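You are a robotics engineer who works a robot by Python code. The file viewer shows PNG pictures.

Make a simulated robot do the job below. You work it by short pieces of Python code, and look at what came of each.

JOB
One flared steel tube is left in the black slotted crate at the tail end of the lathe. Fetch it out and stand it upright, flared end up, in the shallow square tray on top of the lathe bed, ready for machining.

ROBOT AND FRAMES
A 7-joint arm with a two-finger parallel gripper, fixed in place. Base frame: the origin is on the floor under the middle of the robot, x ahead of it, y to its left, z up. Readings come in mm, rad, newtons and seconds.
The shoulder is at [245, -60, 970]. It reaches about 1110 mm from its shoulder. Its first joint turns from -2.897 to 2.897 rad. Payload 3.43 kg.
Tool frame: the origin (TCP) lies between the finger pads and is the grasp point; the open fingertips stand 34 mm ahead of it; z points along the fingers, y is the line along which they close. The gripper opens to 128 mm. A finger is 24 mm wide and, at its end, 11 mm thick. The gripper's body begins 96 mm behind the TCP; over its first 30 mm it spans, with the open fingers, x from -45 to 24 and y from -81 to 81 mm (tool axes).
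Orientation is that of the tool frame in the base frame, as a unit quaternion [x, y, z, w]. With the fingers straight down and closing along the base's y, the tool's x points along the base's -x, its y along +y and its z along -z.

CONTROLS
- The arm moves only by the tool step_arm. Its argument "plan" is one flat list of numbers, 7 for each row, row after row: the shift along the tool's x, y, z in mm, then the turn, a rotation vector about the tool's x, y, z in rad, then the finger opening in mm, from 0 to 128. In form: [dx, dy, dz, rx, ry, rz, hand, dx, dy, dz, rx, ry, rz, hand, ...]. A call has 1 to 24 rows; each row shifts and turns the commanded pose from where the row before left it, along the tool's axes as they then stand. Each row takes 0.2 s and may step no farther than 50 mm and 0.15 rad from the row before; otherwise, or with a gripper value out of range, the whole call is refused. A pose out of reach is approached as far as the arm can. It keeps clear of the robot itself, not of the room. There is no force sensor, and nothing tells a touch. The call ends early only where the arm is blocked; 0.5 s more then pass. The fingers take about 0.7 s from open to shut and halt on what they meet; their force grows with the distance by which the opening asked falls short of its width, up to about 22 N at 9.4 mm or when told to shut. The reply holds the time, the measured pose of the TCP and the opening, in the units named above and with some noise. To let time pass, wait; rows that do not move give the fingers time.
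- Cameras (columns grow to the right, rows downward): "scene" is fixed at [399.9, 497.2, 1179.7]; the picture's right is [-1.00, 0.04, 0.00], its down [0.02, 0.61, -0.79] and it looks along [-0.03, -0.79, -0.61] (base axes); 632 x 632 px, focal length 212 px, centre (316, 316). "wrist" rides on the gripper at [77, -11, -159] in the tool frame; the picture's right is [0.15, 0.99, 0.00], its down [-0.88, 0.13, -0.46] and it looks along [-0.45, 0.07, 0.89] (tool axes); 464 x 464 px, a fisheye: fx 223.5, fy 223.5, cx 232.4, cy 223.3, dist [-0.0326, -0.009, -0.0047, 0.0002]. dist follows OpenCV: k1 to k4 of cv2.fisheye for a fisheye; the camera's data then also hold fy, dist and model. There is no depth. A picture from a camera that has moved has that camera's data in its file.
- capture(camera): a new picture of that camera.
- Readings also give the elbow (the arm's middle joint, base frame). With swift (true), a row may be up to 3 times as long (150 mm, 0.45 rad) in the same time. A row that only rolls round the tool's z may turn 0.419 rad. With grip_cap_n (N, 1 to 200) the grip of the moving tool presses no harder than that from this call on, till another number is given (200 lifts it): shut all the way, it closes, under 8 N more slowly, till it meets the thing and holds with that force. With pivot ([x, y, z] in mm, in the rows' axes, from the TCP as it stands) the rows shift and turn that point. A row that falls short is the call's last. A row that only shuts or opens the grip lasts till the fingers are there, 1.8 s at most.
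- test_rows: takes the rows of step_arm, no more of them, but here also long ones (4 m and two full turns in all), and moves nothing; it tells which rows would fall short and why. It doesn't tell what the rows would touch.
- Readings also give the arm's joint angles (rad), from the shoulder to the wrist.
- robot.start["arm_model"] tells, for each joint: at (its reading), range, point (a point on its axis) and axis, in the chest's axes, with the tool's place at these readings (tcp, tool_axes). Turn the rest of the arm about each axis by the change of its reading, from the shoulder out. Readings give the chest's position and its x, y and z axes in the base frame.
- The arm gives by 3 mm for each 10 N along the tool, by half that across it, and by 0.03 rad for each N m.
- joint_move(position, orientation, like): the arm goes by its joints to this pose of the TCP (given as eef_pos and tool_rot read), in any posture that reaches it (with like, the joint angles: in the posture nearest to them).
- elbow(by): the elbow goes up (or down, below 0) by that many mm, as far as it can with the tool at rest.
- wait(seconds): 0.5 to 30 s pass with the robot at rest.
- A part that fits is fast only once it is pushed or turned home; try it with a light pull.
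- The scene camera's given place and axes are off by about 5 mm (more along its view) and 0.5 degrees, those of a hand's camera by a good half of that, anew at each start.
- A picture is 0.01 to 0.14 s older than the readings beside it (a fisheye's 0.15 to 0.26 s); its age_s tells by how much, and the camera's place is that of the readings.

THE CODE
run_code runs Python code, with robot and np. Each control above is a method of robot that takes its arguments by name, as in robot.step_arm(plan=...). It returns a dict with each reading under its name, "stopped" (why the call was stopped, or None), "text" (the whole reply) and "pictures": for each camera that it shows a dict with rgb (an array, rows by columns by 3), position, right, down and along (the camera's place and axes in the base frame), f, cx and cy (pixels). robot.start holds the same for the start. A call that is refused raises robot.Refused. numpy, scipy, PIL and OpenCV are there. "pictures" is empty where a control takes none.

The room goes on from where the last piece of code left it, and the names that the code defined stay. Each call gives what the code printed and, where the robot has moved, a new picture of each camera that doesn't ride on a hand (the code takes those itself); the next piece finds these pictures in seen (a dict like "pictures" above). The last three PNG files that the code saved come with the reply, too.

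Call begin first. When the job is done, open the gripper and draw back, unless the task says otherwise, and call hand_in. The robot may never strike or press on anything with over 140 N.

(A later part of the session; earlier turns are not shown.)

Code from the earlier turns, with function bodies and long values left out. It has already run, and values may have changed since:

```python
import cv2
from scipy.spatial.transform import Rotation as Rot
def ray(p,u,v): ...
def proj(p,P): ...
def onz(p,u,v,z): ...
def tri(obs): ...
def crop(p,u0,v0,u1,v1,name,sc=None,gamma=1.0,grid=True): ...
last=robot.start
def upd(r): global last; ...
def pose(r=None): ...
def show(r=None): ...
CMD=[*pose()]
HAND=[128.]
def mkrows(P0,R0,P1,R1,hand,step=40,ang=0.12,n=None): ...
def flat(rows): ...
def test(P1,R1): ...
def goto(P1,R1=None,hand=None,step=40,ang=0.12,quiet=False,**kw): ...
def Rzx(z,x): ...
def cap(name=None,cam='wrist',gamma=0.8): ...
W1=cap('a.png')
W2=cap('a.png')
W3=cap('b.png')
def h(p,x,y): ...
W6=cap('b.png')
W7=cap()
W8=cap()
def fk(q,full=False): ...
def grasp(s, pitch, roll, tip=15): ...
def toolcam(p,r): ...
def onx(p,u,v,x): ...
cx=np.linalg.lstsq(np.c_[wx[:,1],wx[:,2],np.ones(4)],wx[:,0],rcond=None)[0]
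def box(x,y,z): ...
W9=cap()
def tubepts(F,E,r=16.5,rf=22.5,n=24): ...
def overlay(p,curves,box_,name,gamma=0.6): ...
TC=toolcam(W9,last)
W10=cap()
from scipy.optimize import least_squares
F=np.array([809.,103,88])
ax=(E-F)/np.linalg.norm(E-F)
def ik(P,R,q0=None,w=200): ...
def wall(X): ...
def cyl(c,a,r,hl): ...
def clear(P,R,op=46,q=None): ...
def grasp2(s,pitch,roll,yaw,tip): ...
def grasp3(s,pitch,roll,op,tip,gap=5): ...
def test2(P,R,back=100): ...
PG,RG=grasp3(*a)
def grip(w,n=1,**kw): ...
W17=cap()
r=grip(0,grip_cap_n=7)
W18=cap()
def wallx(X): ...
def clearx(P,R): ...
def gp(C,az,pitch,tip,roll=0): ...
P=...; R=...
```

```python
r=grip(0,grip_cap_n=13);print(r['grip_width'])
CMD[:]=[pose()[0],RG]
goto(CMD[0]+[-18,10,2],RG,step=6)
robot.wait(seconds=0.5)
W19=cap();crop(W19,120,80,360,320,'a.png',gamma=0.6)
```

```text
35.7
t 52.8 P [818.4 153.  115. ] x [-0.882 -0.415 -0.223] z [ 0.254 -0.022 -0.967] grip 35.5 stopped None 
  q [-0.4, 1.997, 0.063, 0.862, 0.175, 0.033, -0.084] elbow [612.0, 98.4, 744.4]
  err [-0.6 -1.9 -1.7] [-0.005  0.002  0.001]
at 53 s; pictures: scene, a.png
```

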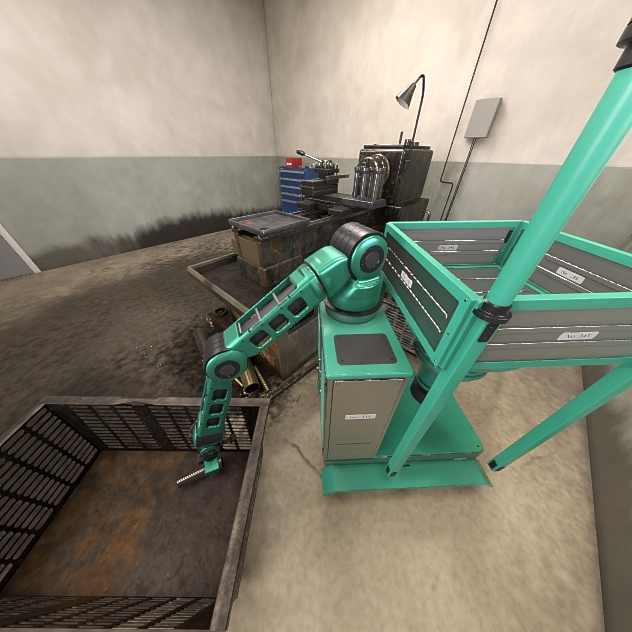

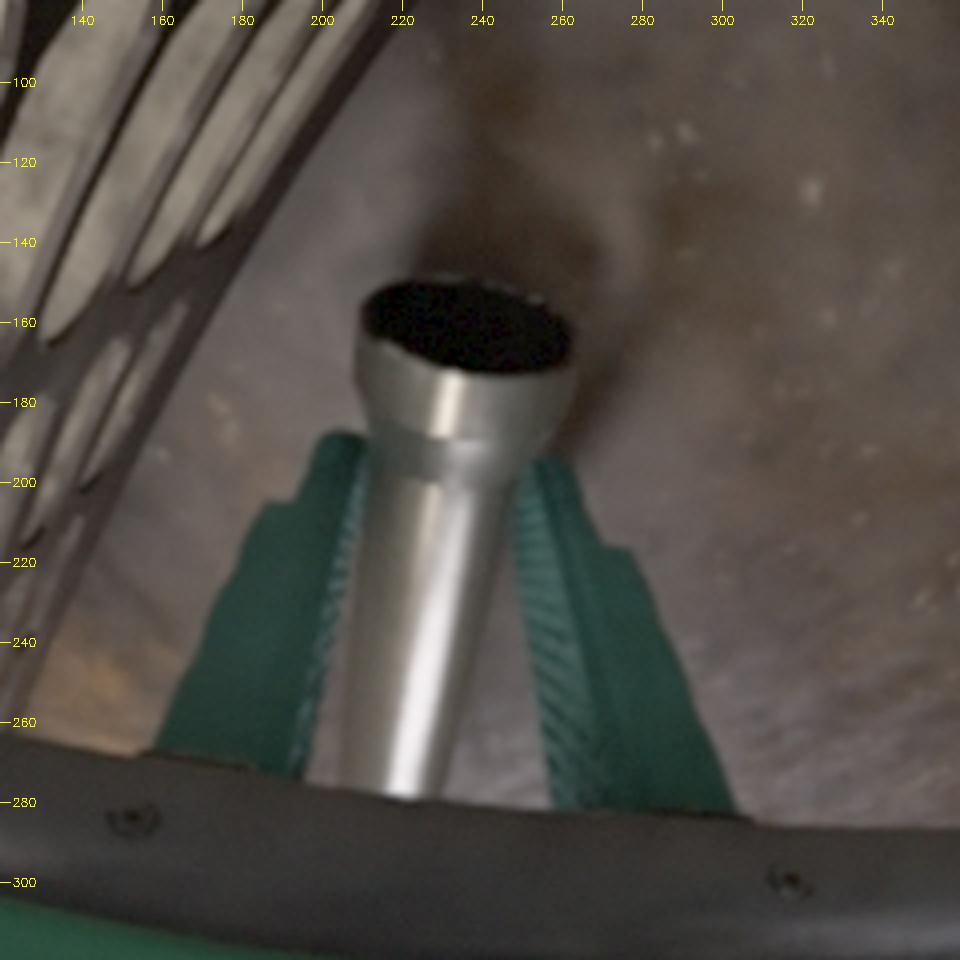

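```python
Pc,Rc=CMD;Gc=Pc+Rc[:,2]*28;print('grasp pt cmd',Gc,'meas',pose()[0]+pose()[1][:,2]*28)
Pd,Rd,a=gp([748,185,Gc[2]],19,11,6,roll=2)
print(Pd,clearx(Pd,Rd),clear(Pd,Rd,36))
goto(Pd,Rd,step=8,ang=0.02)
robot.wait(seconds=0.5)
W20=cap();crop(W20,0,0,464,464,'a.png',sc=2,gamma=0.7)
```

```text
grasp pt cmd [826.182 154.392  89.641] meas [825.525 152.377  87.929]
[743.548 184.481 117.28 ] 20 {'rail': 43, 'back': 65, 'cam': 53, 'tip': 70, 'floor': np.float64(15.8), 'fing': 66}
t 55.9 P [743.7 184.7 115.8] x [-0.932 -0.327 -0.153] z [ 0.158  0.012 -0.987] grip 35.5 stopped None 
  q [-0.414, 1.946, 0.148, 1.042, 0.187, -0.017, 0.0] elbow [616.3, 114.0, 767.2]
  err [ 0.152  0.219 -1.48 ] [-0.006  0.001 -0.001]
at 56 s; pictures: scene, a.png
```

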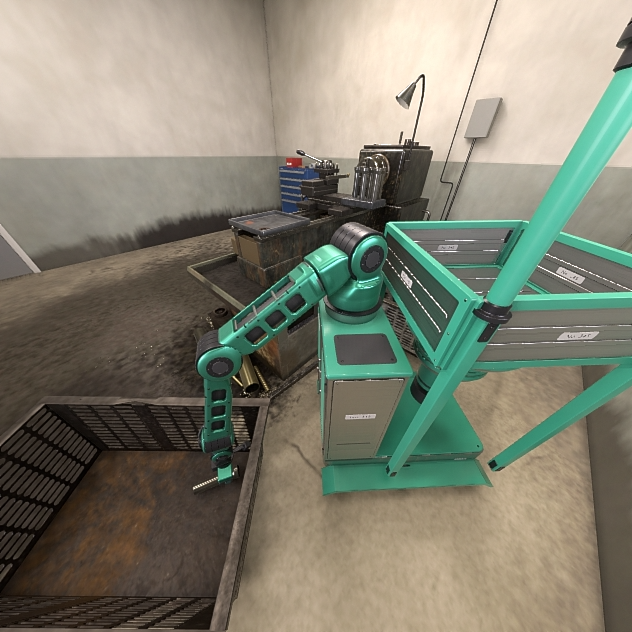

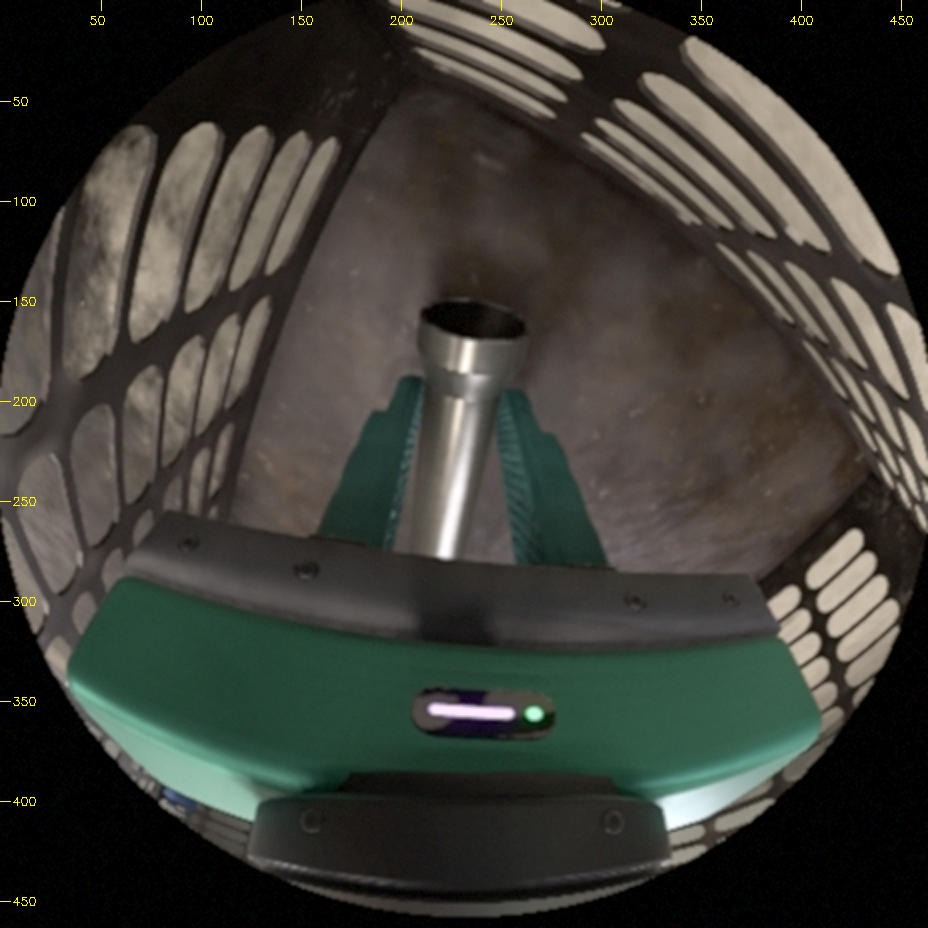

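```python
goto(CMD[0]+[0,0,-1.5],step=2,quiet=True)
r=grip(46,2);print(r['grip_width'])
robot.wait(seconds=0.5)
W21=cap()
Pm,Rm=pose();G=Pm+Rm[:,2]*28
a=np.array([np.cos(np.radians(19.3)),np.sin(np.radians(19.3)),-0.035]);a/=np.linalg.norm(a)
F=np.array([G[0],G[1],86.5])-a*44;E=F+a*174
overlay(W21,tubepts(F,E,18,23.5),(120,80,360,320),'a.png')
C=F+a*82
PG,RG,_=gp(C,19.3,12,13,roll=0);print(PG,ik(PG,RG),clear(PG,RG,46),clearx(PG,RG))
goto(PG+[0,0,6],RG,step=8,ang=0.02)
robot.wait(seconds=0.5)
W22=cap()
overlay(W22,tubepts(F,E,18,23.5),(120,80,360,320),'b.png')
```

```text
45.5
[780.433 195.026 105.852] (array([-0.464,  2.005, -0.001,  0.861,  0.027,  0.09 ,  0.122]), np.float64(0.00021068390065462204)) {'rail': 50, 'back': 72, 'cam': 58, 'tip': 77, 'floor': np.float64(5.3), 'fing': 72} 54
t 59.9 P [780.2 195.9 110.3] x [-0.929 -0.328 -0.173] z [ 0.165  0.054 -0.985] grip 45.5 stopped None 
  q [-0.396, 1.991, 0.14, 0.887, 0.133, 0.072, -0.035] elbow [614.3, 97.7, 748.2]
  err [-0.233  0.874 -1.552] [-0.003 -0.001  0.002]
at 60 s; pictures: scene, a.png, b.png
```

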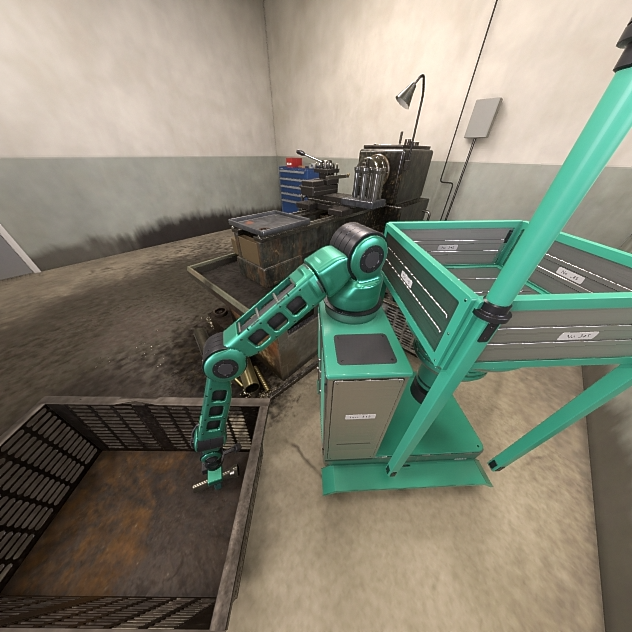

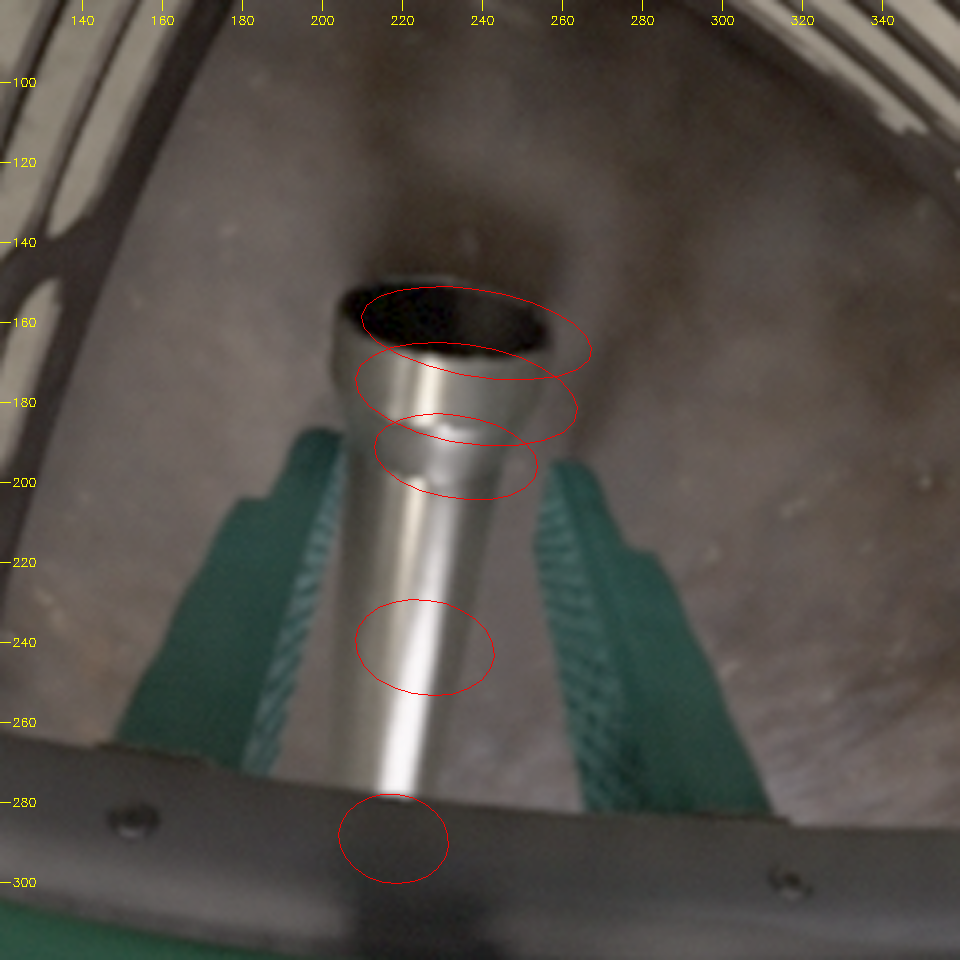

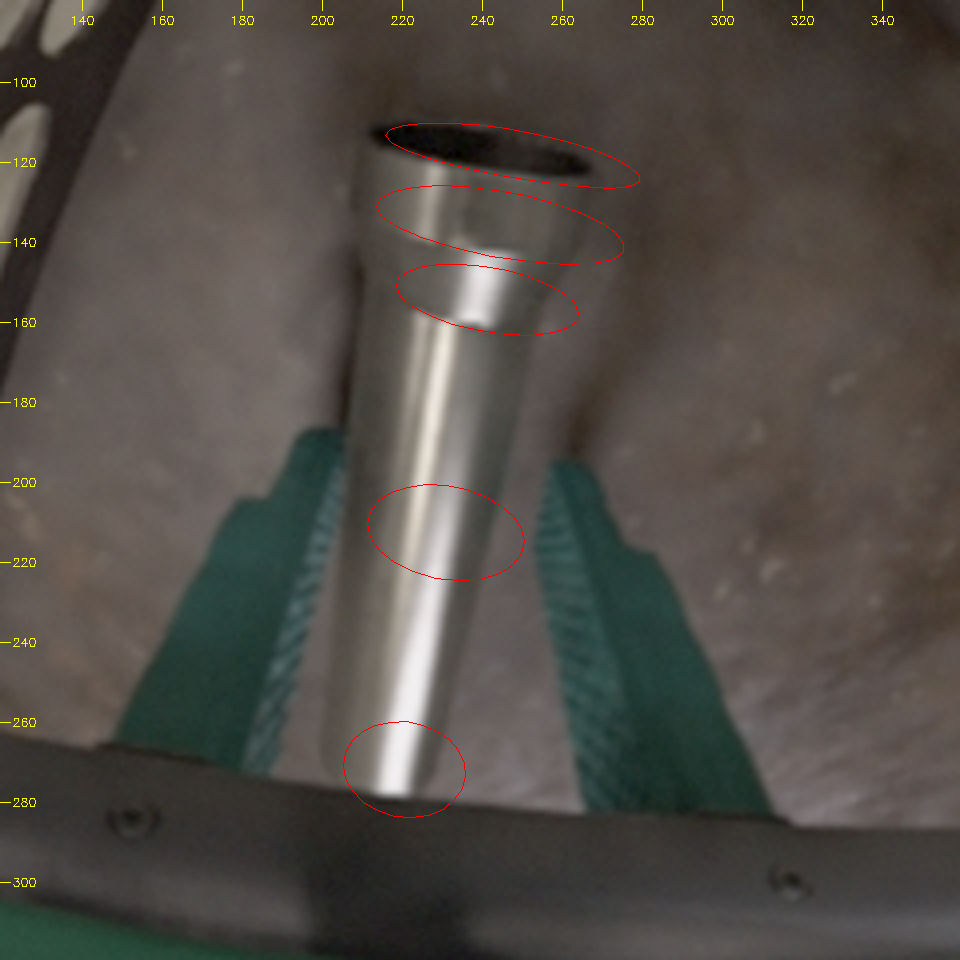

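```python
goto(PG+[0,0,1]-RG[:,1]*2,RG,step=3)
r=grip(0,grip_cap_n=7);print(r['grip_width'])
r=grip(0,2,grip_cap_n=200);print(r['grip_width']);show()
Pg_meas,Rg_meas=pose()
robot.wait(seconds=0.5)
W23=cap()
goto(CMD[0]+[0,0,50],step=10)
robot.wait(seconds=0.7)
W24=cap()
crop(W23,120,80,360,320,'a.png',gamma=0.6);crop(W24,120,80,360,320,'b.png',gamma=0.6)
```

```text
t 61.1 P [780.7 193.1 104.9] x [-0.929 -0.328 -0.173] z [ 0.165  0.054 -0.985] grip 45.5 stopped None 
  q [-0.394, 2.009, 0.138, 0.86, 0.129, 0.08, -0.038] elbow [607.6, 96.5, 739.1]
  err [-0.394 -0.038 -1.952] [-0.003 -0.001  0.002]
35.3
34.9
t 63.0 P [780.8 192.3 105.4] x [-0.929 -0.33  -0.168] z [ 0.158  0.056 -0.986] grip 34.9 stopped None 
  q [-0.391, 2.009, 0.136, 0.859, 0.124, 0.087, -0.042] elbow [605.3, 96.7, 739.2]
t 65.2 P [781.3 191.7 156. ] x [-0.929 -0.328 -0.172] z [ 0.162  0.056 -0.985] grip 34.9 stopped None 
  q [-0.377, 1.861, 0.14, 1.093, 0.136, 0.0, -0.03] elbow [640.3, 104.1, 800.5]
  err [ 0.206 -1.438 -0.852] [-0.002  0.001  0.002]
at 66 s; pictures: scene, a.png, b.png
```

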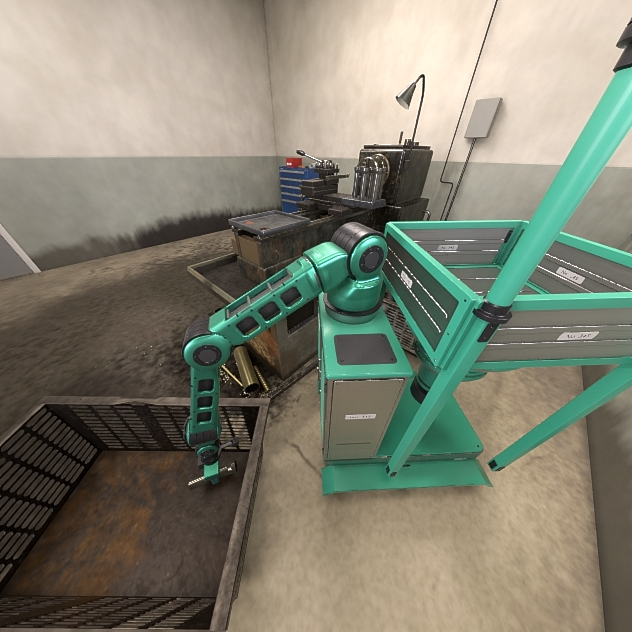

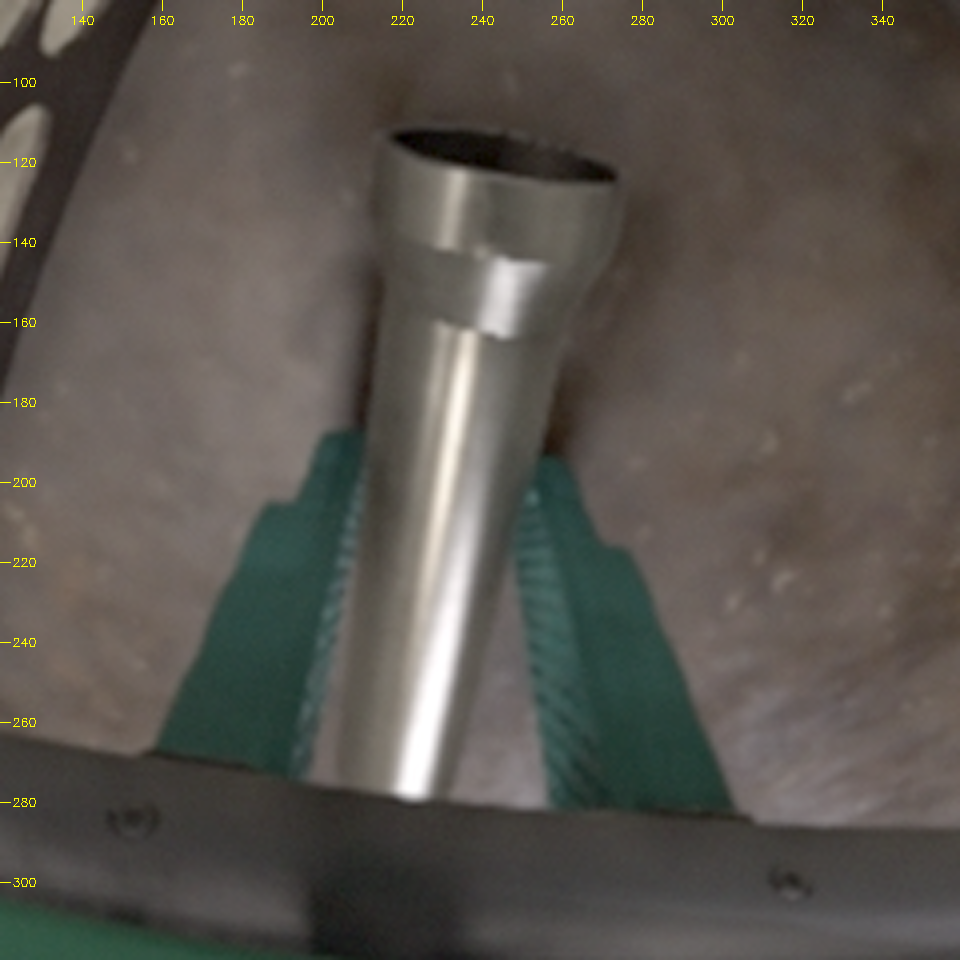

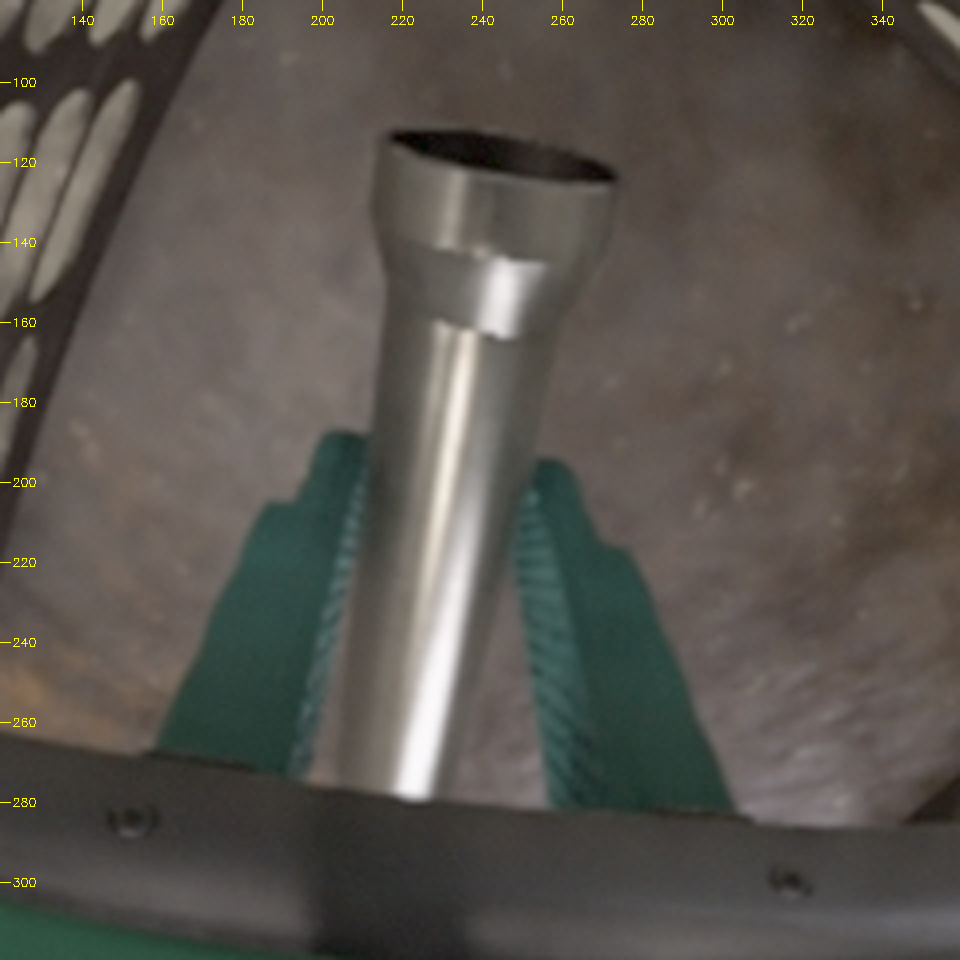

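```python
goto([800,220,350],step=20)
goto([820,220,620],step=25)
TILT=np.radians(11.7)
def Rup(az,tilt=None,side=0):
    t=TILT if tilt is None else tilt
    h_=np.array([np.cos(np.radians(az)),np.sin(np.radians(az)),0])
    R=Rzx(h_*np.cos(t)-np.array([0,0,1])*np.sin(t),[0,0,1])
    return Rot.from_rotvec(h_*side).as_matrix()@R
R1=Rup(15)
test([980,140,900],R1)
```

```text
t 68.4 P [798.4 221.  348.7] x [-0.929 -0.328 -0.172] z [ 0.162  0.056 -0.985] grip 34.9 stopped None 
  q [-0.375, 1.431, 0.178, 1.536, 0.19, -0.01, 0.026] elbow [667.8, 114.3, 991.5]
  err [-1.6  1.  -1.3] [-0.002  0.001  0.002]
t 71.1 P [820.4 222.4 621.2] x [-0.929 -0.328 -0.172] z [ 0.162  0.056 -0.985] grip 34.9 stopped None 
  q [-0.323, 0.899, 0.246, 1.819, 0.227, 0.246, 0.042] elbow [604.1, 73.1, 1224.2]
  err [0.4 2.4 1.2] [-0.002  0.001  0.002]
every row is in reach
at 71 s; pictures: scene
```

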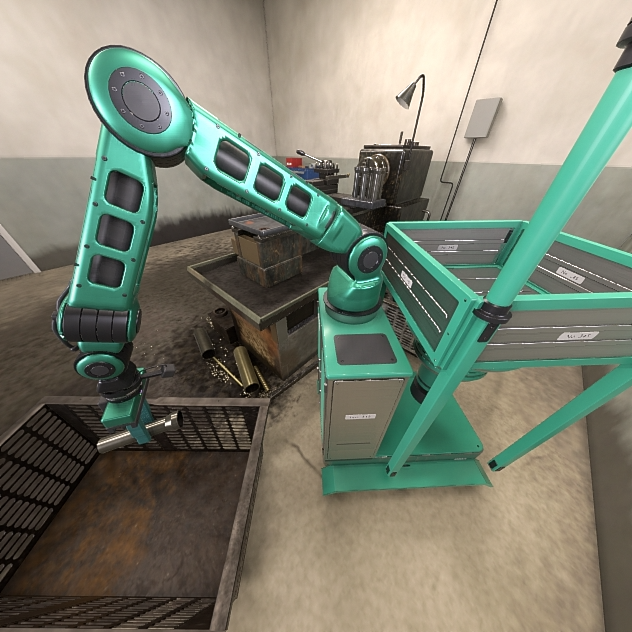

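```python
goto([930,80,830],Rup(10),step=20,ang=0.06)
robot.wait(seconds=0.7)
W25=cap();S25=cap(cam='scene');r25=last
def tubeTool(tilt=11.7,s=82,zc=21.5):
    d=np.array([-np.cos(np.radians(tilt)),0,np.sin(np.radians(tilt))]);c=np.array([0,0,zc])
    return c-d*s,c+d*(174-s)
Ft,Et=tubeTool();P,R=pose()
uv=proj(S25,[P])[0].astype(int)
overlay(S25,tubepts(P+R@Ft,P+R@Et,18,23.5),(max(0,uv[0]-70),uv[1]-70,max(0,uv[0]-70)+140,uv[1]+70),'a.png')
overlay(W25,tubepts(P+R@Ft,P+R@Et,18,23.5),(120,80,360,320),'b.png')
```

```text
t 83.3 P [932.3  80.3 828.4] x [0.204 0.037 0.978] z [ 0.963  0.173 -0.208] grip 34.9 stopped None 
  q [-0.831, 0.902, -0.693, 2.244, 0.145, -1.182, -2.461] elbow [516.1, 202.2, 1226.5]
  err [ 2.3  0.3 -1.6] [-0.001  0.005  0.003]
at 84 s; pictures: scene, a.png, b.png
```

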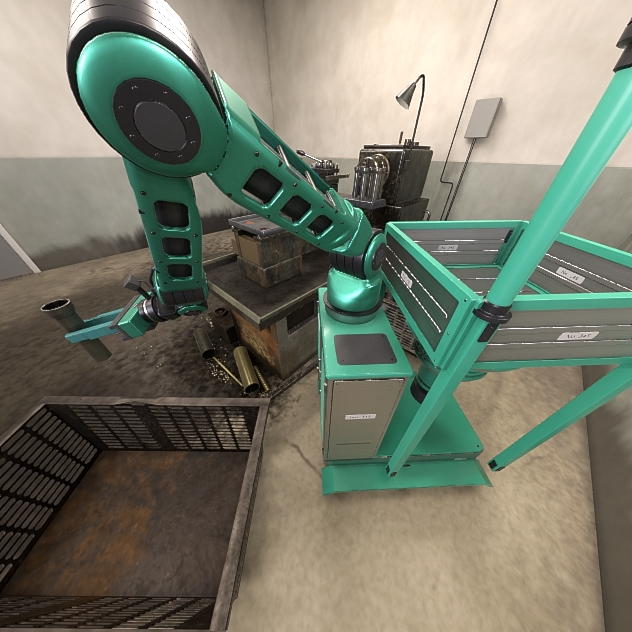

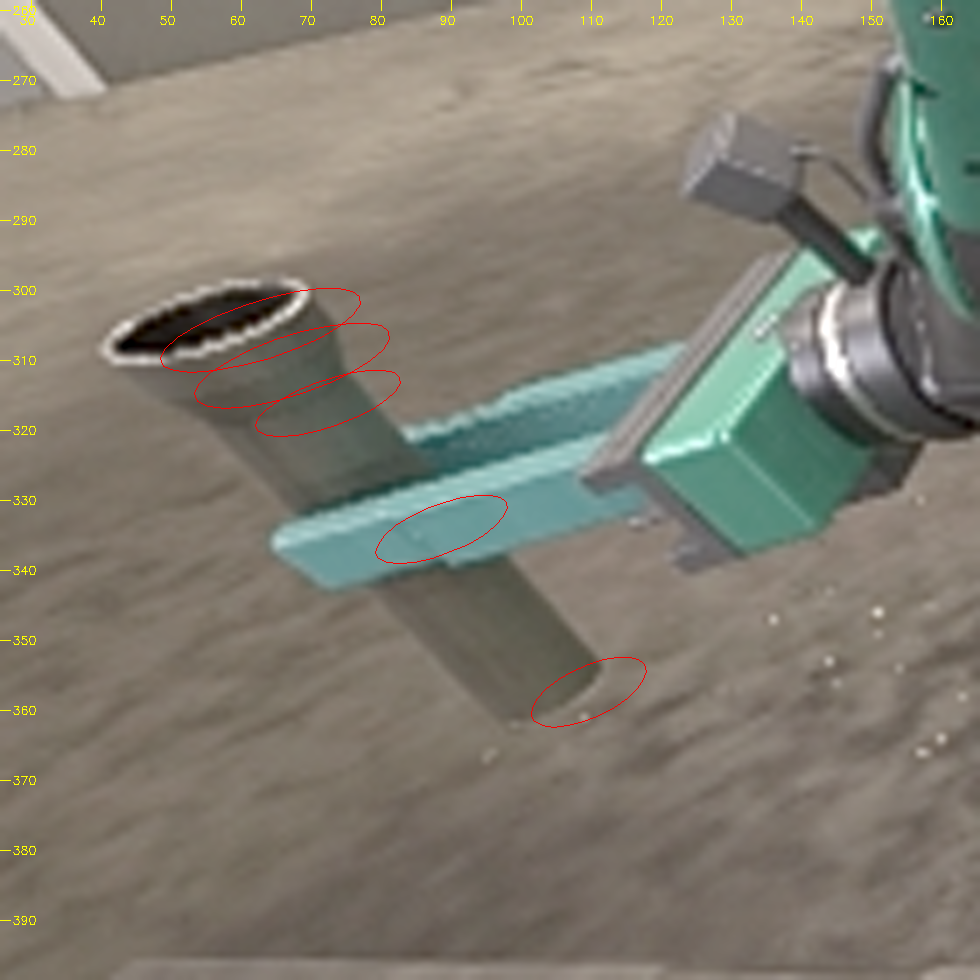

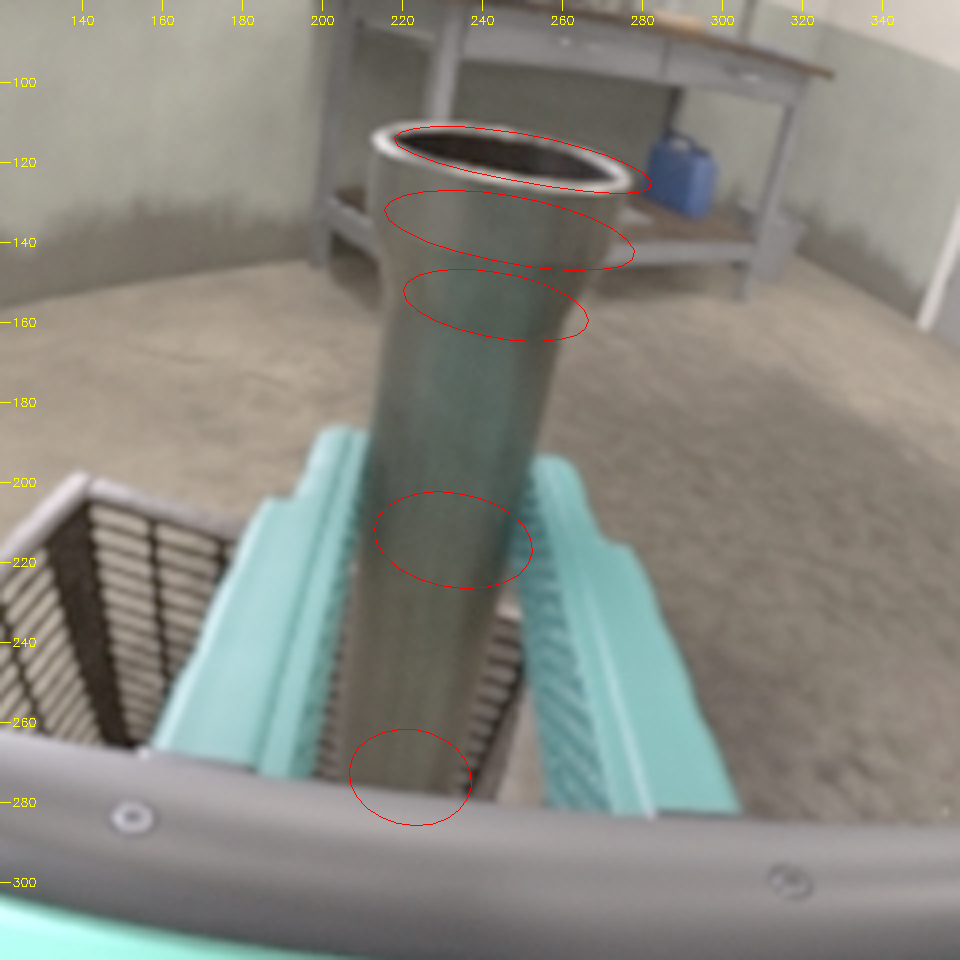

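```python
print(last['text'])
P_,R_,pts,axs=fk(last['joint angles'],True);print(P_,R_,pts,axs,sep='\n')
def polar(r,az,z): return np.array([245+r*np.cos(np.radians(az)),-60+r*np.sin(np.radians(az)),z])
for q0 in (last['joint angles'],[-0.2,0.6,0,1.6,0,-0.8,0]):
    q=np.array(q0)
    for r_,az,z in [(760,10,900),(850,5,1000),(850,-20,1040),(860,-45,1040),(870,-66,1030),(870,-66,925)]:
        q,e=ik(polar(r_,az,z),Rup(az),q);print(r_,az,z,q,round(e,1))
    print()
```

```text
time_s: 83.3
eef_pos: [932.3, 80.3, 828.4]
tool_rot: [0.774, 0.069, 0.627, -0.056]
grip_width: 34.9
joint angles: [-0.831, 0.902, -0.693, 2.244, 0.145, -1.182, -2.461]
elbow: [516.1, 202.2, 1226.5]
joints allow a turn about the tool's z of: [6.283, -1.571]
chest position: [258.2, -0.8, 966.3]
chest axes: [[0.9999, 0.0, -0.0139], [0.0, 1.0, 0.0], [0.0139, 0.0, 0.9999]]
[931.139  79.046 830.922]
[[ 0.204  0.175  0.963]
 [ 0.037 -0.985  0.171]
 [ 0.978  0.001 -0.207]]
[[ 255.921  -60.897  816.662]
 [ 257.951  -60.857  966.661]
 [ 331.457   18.338 1050.459]
 [ 535.362  199.954 1220.636]
 [ 661.71    82.247  950.348]
 [ 689.39    36.109  882.978]
 [ 756.834   48.059  868.416]]
[[-0.014 -0.    -1.   ]
 [-0.738  0.674  0.01 ]
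 [ 0.537  0.579  0.613]
 [-0.308  0.811 -0.497]
 [-0.91  -0.404 -0.096]
 [-0.264  0.742 -0.617]
 [ 0.963  0.171 -0.207]]
760 10 900 [-0.789  0.801 -0.82   2.098 -0.22  -0.979 -2.786] 0.0
850 5 1000 [-0.682  0.753 -0.896  1.807 -0.282 -0.659 -2.778] 0.0
850 -20 1040 [-0.304  0.748 -1.032  1.779 -0.368 -0.599 -2.753] 0.0
860 -45 1040 [ 0.124  0.817 -1.109  1.735 -0.416 -0.6   -2.687] 0.0
870 -66 1030 [ 0.496  0.889 -1.151  1.695 -0.436 -0.614 -2.621] 0.0
870 -66 925 [ 0.533  1.023 -1.037  1.737 -0.307 -0.778 -2.539] 0.0

760 10 900 [ 0.521  0.885  0.979  2.097  0.31  -0.993  2.719] 0.0
850 5 1000 [ 0.562  0.812  1.017  1.804  0.343 -0.674  2.718] 0.0
850 -20 1040 [ 0.963  0.697  0.922  1.782  0.297 -0.581  2.803] 0.0
860 -45 1040 [ 1.317  0.67   0.776  1.743  0.227 -0.55   2.846] 0.0
870 -66 1030 [ 1.598  0.673  0.641  1.706  0.17  -0.541  2.88 ] 0.0
870 -66 925 [ 1.568  0.827  0.587  1.742  0.113 -0.723  2.818] 0.0
at 84 s; pictures: none, as the robot has not moved
```

```python
way=[(800,8,940),(830,-5,1040),(830,-25,1060),(830,-45,1060),(800,-65,1060)]
rows=[];Pp,Rp=CMD
for r_,az,z in way:
    Pn,Rn=polar(r_,az,z),Rup(az);rows+=mkrows(Pp,Rp,Pn,Rn,0,n=4);Pp,Rp=Pn,Rn
t=robot.test_rows(plan=flat(rows))['text'];print(t)
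if t.startswith('every row'):
    for r_,az,z in way:
        r=goto(polar(r_,az,z),Rup(az),step=25,ang=0.05)
        if r['stopped']:break
robot.wait(seconds=0.7)
W26=cap();crop(W26,0,0,464,464,'a.png',sc=2,gamma=0.8)
```

```text
every row is in reach
t 86.4 P [1039.1   53.4  937.4] x [0.209 0.029 0.977] z [ 0.967  0.142 -0.211] grip 34.9 stopped None 
  q [-0.775, 0.805, -0.909, 1.97, -0.288, -0.836, -2.773] elbow [514.3, 156.0, 1268.2]
  err [ 1.886  2.062 -2.6  ] [0.    0.009 0.005]
t 88.7 P [1075.3 -129.6 1040.3] x [ 0.209 -0.017  0.978] z [ 0.974 -0.081 -0.21 ] grip 34.9 stopped None 
  q [-0.592, 0.712, -1.035, 1.833, -0.368, -0.607, -2.789] elbow [524.3, 83.3, 1299.3]
  err [3.458 2.739 0.3  ] [0.    0.007 0.005]
t 91.5 P [1001.  -408.7 1056.8] x [ 0.185 -0.087  0.979] z [ 0.889 -0.41  -0.205] grip 34.9 stopped None 
  q [-0.274, 0.726, -1.115, 1.819, -0.417, -0.588, -2.765] elbow [558.1, -10.3, 1299.1]
  err [ 3.765  2.073 -3.2  ] [0.002 0.001 0.004]
t 94.3 P [ 836.4 -646.9 1060.7] x [ 0.145 -0.139  0.98 ] z [ 0.695 -0.69  -0.201] grip 34.9 stopped None 
  q [0.056, 0.775, -1.187, 1.803, -0.459, -0.597, -2.721] elbow [569.7, -116.5, 1286.2]
  err [ 4.501 -0.001  0.7  ] [-0.004  0.001  0.004]
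t 97.1 P [ 588.5 -783.9 1061.3] x [ 0.091 -0.185  0.979] z [ 0.416 -0.886 -0.206] grip 34.9 stopped None 
  q [0.354, 0.768, -1.258, 1.885, -0.517, -0.63, -2.752] elbow [534.5, -210.3, 1288.5]
  err [5.405 1.146 1.3  ] [0.001 0.005 0.003]
at 98 s; pictures: scene, a.png
```

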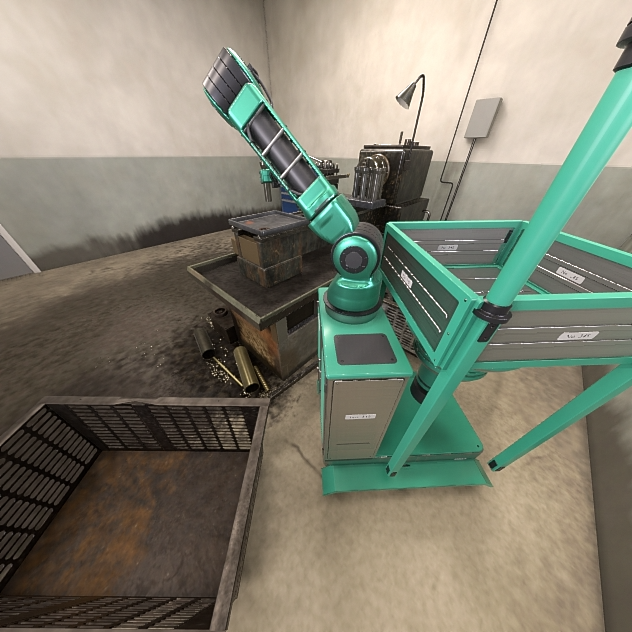

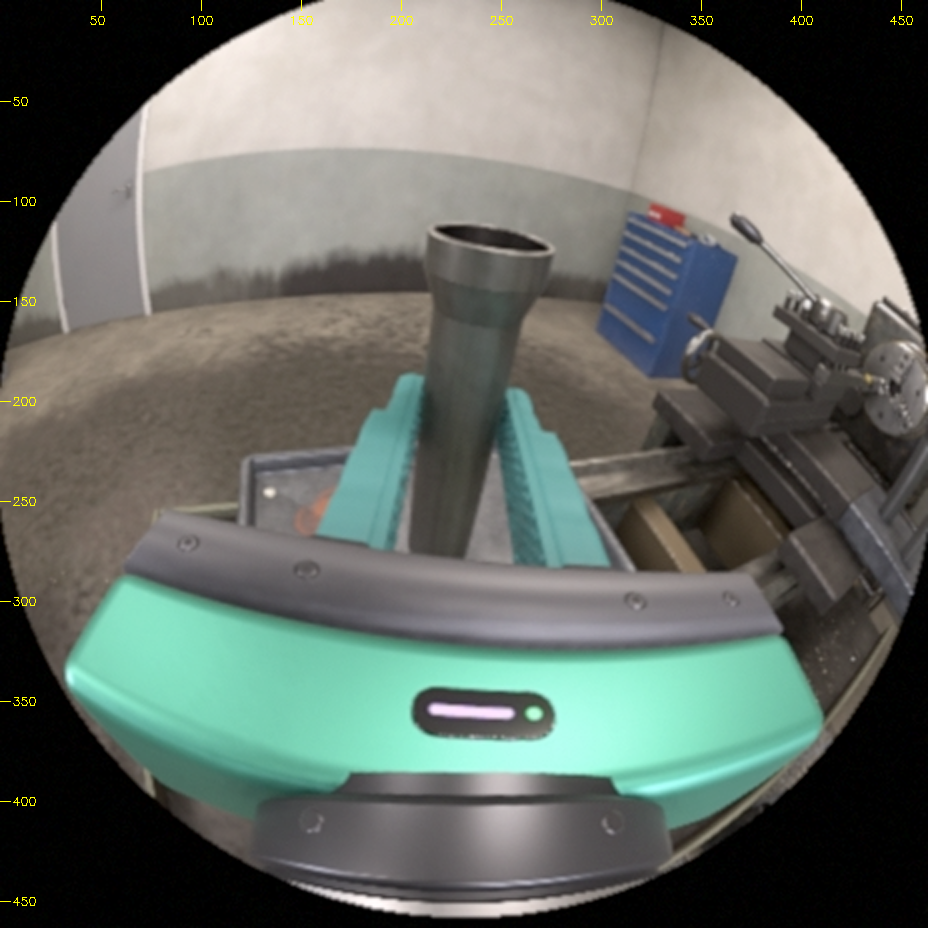

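```python
AZ=-65;RU=Rup(AZ)
off=RU@Et;print('bottom offset',off)
TGT=np.array([618,-868,824.])
goto(TGT-off+[0,0,110],RU,step=20)
robot.wait(seconds=0.7)
W27=cap();crop(W27,0,0,464,464,'a.png',sc=2,gamma=0.8)
goto(TGT-off+[0,0,40],RU,step=15)
robot.wait(seconds=0.7)
W28=cap();crop(W28,0,0,464,464,'b.png',sc=2,gamma=0.8)
S28=cap(cam='scene');crop(S28,220,150,320,250,'c.png',gamma=0.8)
```

```text
bottom offset [  8.898 -19.081 -96.36 ]
t 99.0 P [ 612.8 -848.2 1032.1] x [ 0.09  -0.184  0.979] z [ 0.413 -0.888 -0.205] grip 34.9 stopped None 
  q [0.473, 0.897, -1.173, 1.689, -0.454, -0.611, -2.616] elbow [553.7, -258.7, 1241.9]
  err [3.698 0.719 1.74 ] [ 0.     0.004 -0.   ]
t 101.0 P [ 614.  -846.8  960.2] x [ 0.09  -0.181  0.979] z [ 0.416 -0.887 -0.202] grip 34.9 stopped None 
  q [0.49, 0.991, -1.107, 1.724, -0.374, -0.73, -2.56] elbow [572.7, -277.7, 1203.2]
  err [ 4.898  2.119 -0.16 ] [-0.003  0.004  0.003]
at 102 s; pictures: scene, a.png, b.png, c.png
```

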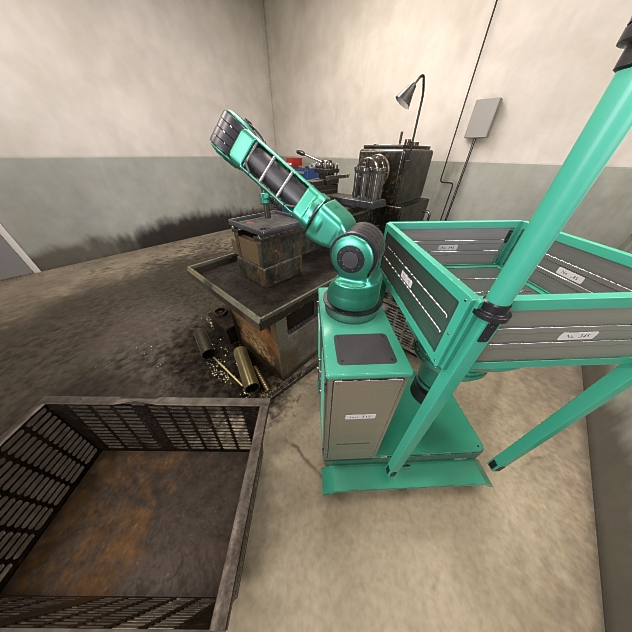

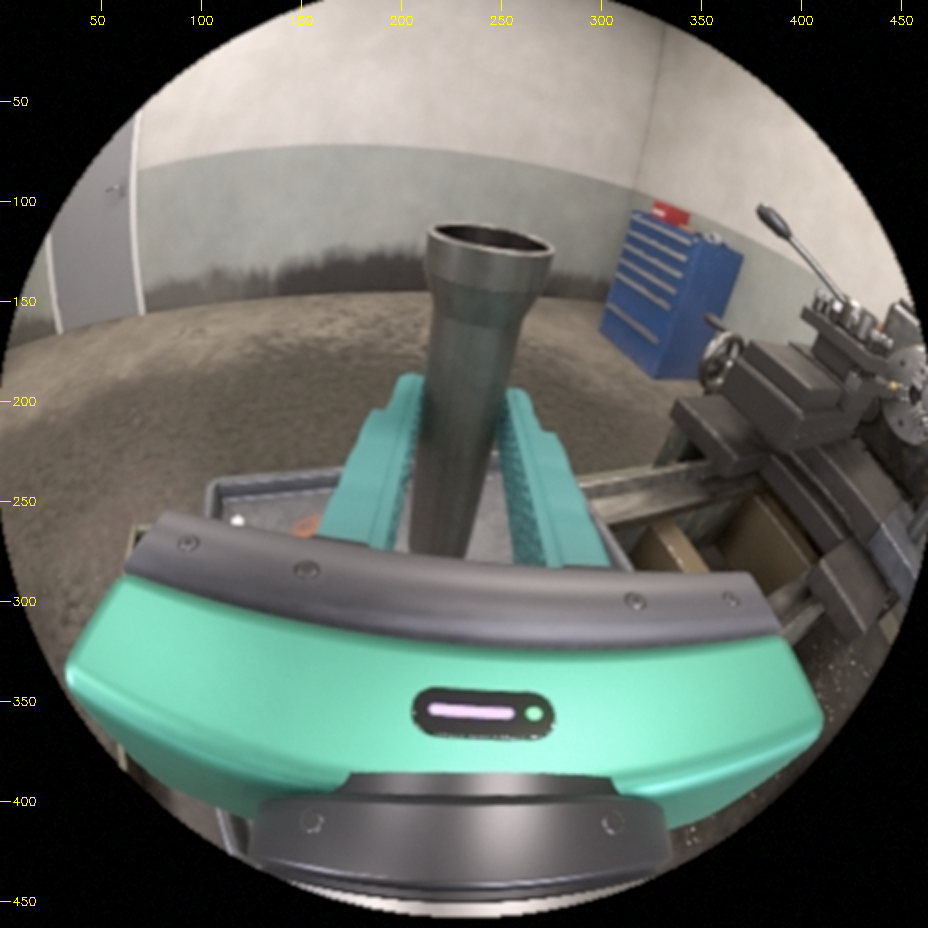

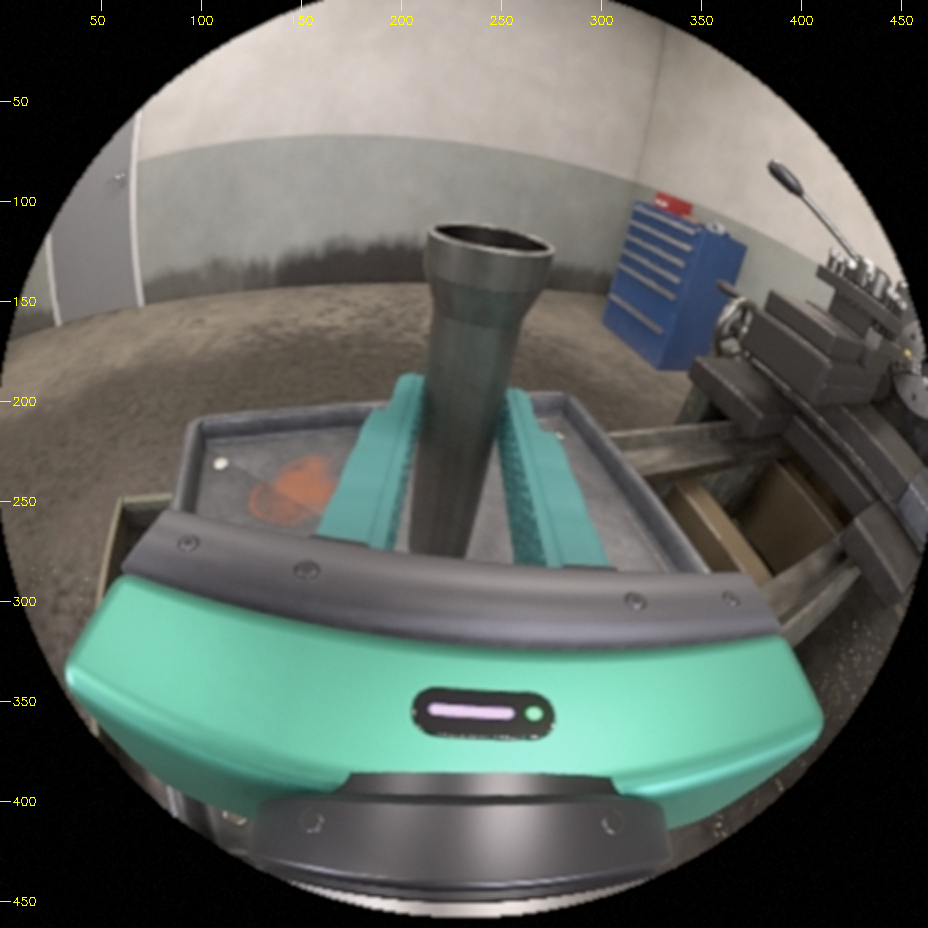

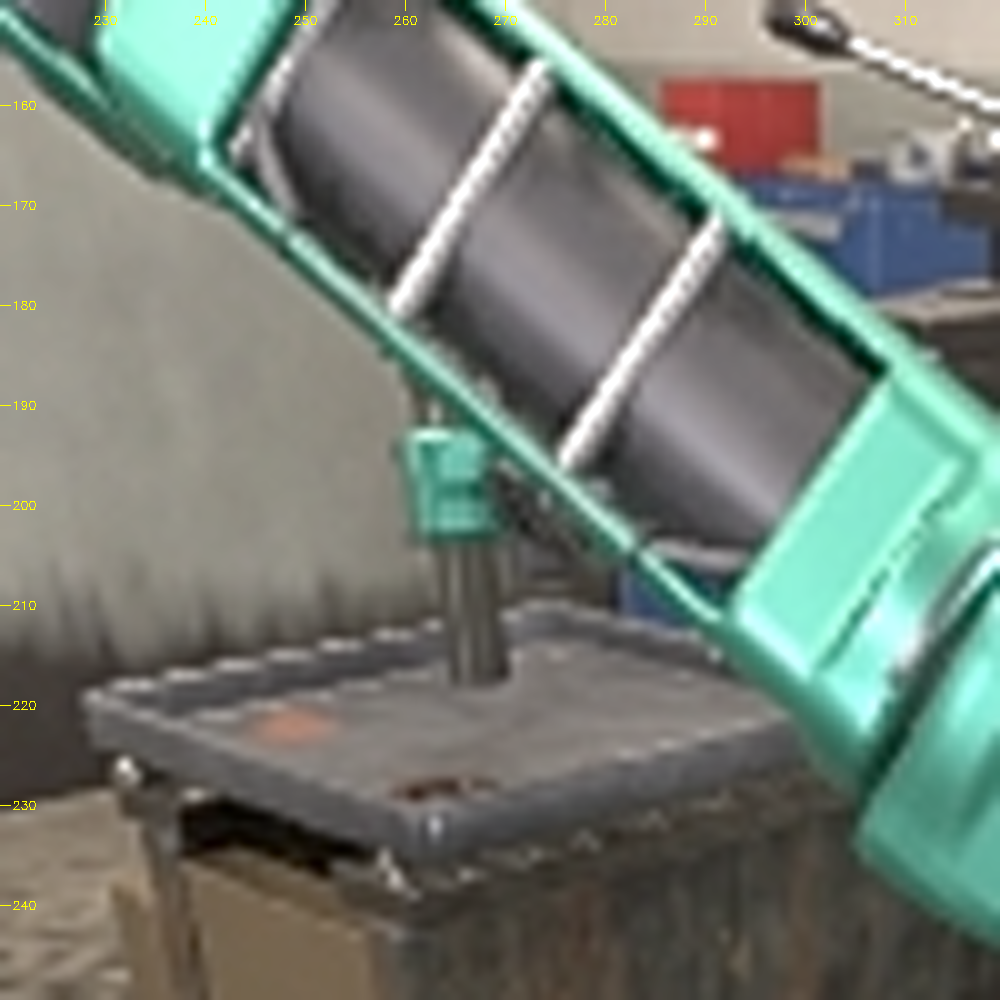

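```python
obs=dict(A=[h(W1,233,170),h(W2,589,77),h(W3,740,146)],
 B=[h(W1,122,317),h(W2,348,175),h(W3,494,91),h(W28,560,436)],
 C=[h(W2,438,444),h(W3,370,331),h(W26,269,492),h(W27,237,521),h(W28,221,463)],
 D=[h(W1,388,356),h(W2,705,379),h(W28,236,817)],
 ring=[h(W1,348,349),h(W2,664,348),h(W3,628,386)],
 sp=[(W7,148.3,105.3),(W8,224.6,111.5),(W6,202,88),(W9,277,144),(W10,284.5,148.5)])
for k,o in obs.items():print(k,tri(o))
def adj(p,x):
    B=np.stack([p['right'],p['down'],p['along']],1);B2=B@Rot.from_rotvec(x[:3]).as_matrix()
    q=dict(p);q['right'],q['down'],q['along']=B2.T;q['position']=p['position']+B@x[3:6];return q
X0=np.concatenate([tri(o)[0] for o in obs.values()])
def f(x):
    r=[]
    for i,o in enumerate(obs.values()):
        for p_,u,v in o: r+=list(proj(adj(p_,x),x[6+3*i:9+3*i])[0]-[u,v])
    r+=list((proj(adj(TC,x),[[12,-27,34],[12,27,34]]).mean(0)-[231.7,191])*1.0)
    return np.r_[r,x[:3]/0.006,x[3:6]/2.5]
s=least_squares(f,np.r_[np.zeros(6),X0]);XC=s.x[:6];print(XC,s.x[6:].reshape(-1,3),np.sqrt(np.mean(s.fun**2)))
```

```text
A (array([ 412.498, -891.217,  825.043]), [2.7, 2.2, 2.8])
B (array([  601.252, -1084.048,   820.286]), [1.2, 1.1, 0.6, 1.7])
C (array([ 818.859, -857.824,  830.733]), [5.8, 1.3, 3.2, 3.5, 0.6])
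D (array([ 627.523, -674.038,  834.476]), [3.0, 2.7, 3.2])
ring (array([ 626.21 , -721.598,  828.637]), [3.3, 1.6, 1.9])
sp (array([722.117, 175.993,  64.824]), [0.4, 1.6, 1.3, 0.5, 0.5])
[-0.001  0.006 -0.003  1.524 -0.537 -0.474] [[  413.972  -886.536   830.683]
 [  599.347 -1073.807   828.487]
 [  813.707  -856.722   832.929]
 [  626.416  -671.324   829.99 ]
 [  624.135  -718.628   833.098]
 [  721.514   178.469    62.232]] 0.4407486234475612
at 102 s; pictures: none, as the robot has not moved
```

```python
base=CMD[0].copy()
def tubeshift(a,b):
    A=cv2.cvtColor(a['rgb'],cv2.COLOR_RGB2GRAY).astype(np.float32);B=cv2.cvtColor(b['rgb'],cv2.COLOR_RGB2GRAY).astype(np.float32)
    T=A[108:135,210:280];m=cv2.matchTemplate(B[98:145,200:290],T,cv2.TM_CCOEFF_NORMED);iy,ix=np.unravel_index(m.argmax(),m.shape)
    def sub(a,b,c):return 0.5*(a-c)/(a-2*b+c)
    return round(float(ix-10+sub(*m[iy,ix-1:ix+2])),2),round(float(iy-10+sub(*m[iy-1:iy+2,ix])),2)
goto([base[0],base[1],940],step=6,quiet=True)
log=[]
def down(z):
    goto([base[0],base[1],z],step=3,quiet=True)
    rs=[upd(robot.wait(seconds=0.5))]
    w=cap();P,R=pose()
    print(z,P,'dz',round(P[2]-z,1),'pitch',round(float(np.degrees(np.arcsin(-R[2,2]))),2),'side',round(float(np.degrees(R[2,1])),2),tubeshift(W28,w),last['grip_width'],last['joint angles'])
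    log.append((z,P,w));return P[2]-z
for z in (938,936,934,932,930,928,926):
    d=down(z)
    if d>3:break
S29=cap(cam='scene');crop(S29,240,190,300,250,'c.png',gamma=0.8)
crop(log[-1][2],120,80,360,320,'a.png',gamma=0.7)
```

```text
938 [ 615.  -848.1  938.4] dz 0.4 pitch 11.88 side 0.23 (-0.01, -0.02) 34.9 [0.497, 1.023, -1.084, 1.731, -0.344, -0.761, -2.538]
936 [ 614.6 -848.   937.1] dz 1.1 pitch 11.76 side 0.24 (0.01, -0.02) 34.9 [0.499, 1.025, -1.082, 1.731, -0.342, -0.763, -2.536]
934 [ 614.3 -847.2  935.2] dz 1.2 pitch 11.76 side 0.24 (0.0, -0.02) 34.9 [0.497, 1.026, -1.08, 1.735, -0.339, -0.766, -2.534]
932 [ 614.3 -846.7  932.4] dz 0.4 pitch 11.88 side 0.23 (0.01, -0.02) 34.9 [0.497, 1.03, -1.079, 1.733, -0.335, -0.768, -2.531]
930 [ 613.1 -847.7  932.7] dz 2.7 pitch 11.6 side 0.04 (0.0, -0.02) 34.9 [0.501, 1.031, -1.075, 1.735, -0.332, -0.777, -2.527]
928 [ 613.1 -848.   932.7] dz 4.7 pitch 11.55 side 0.11 (0.05, -0.05) 34.9 [0.501, 1.033, -1.075, 1.733, -0.332, -0.778, -2.527]
at 109 s; pictures: scene, c.png, a.png
```

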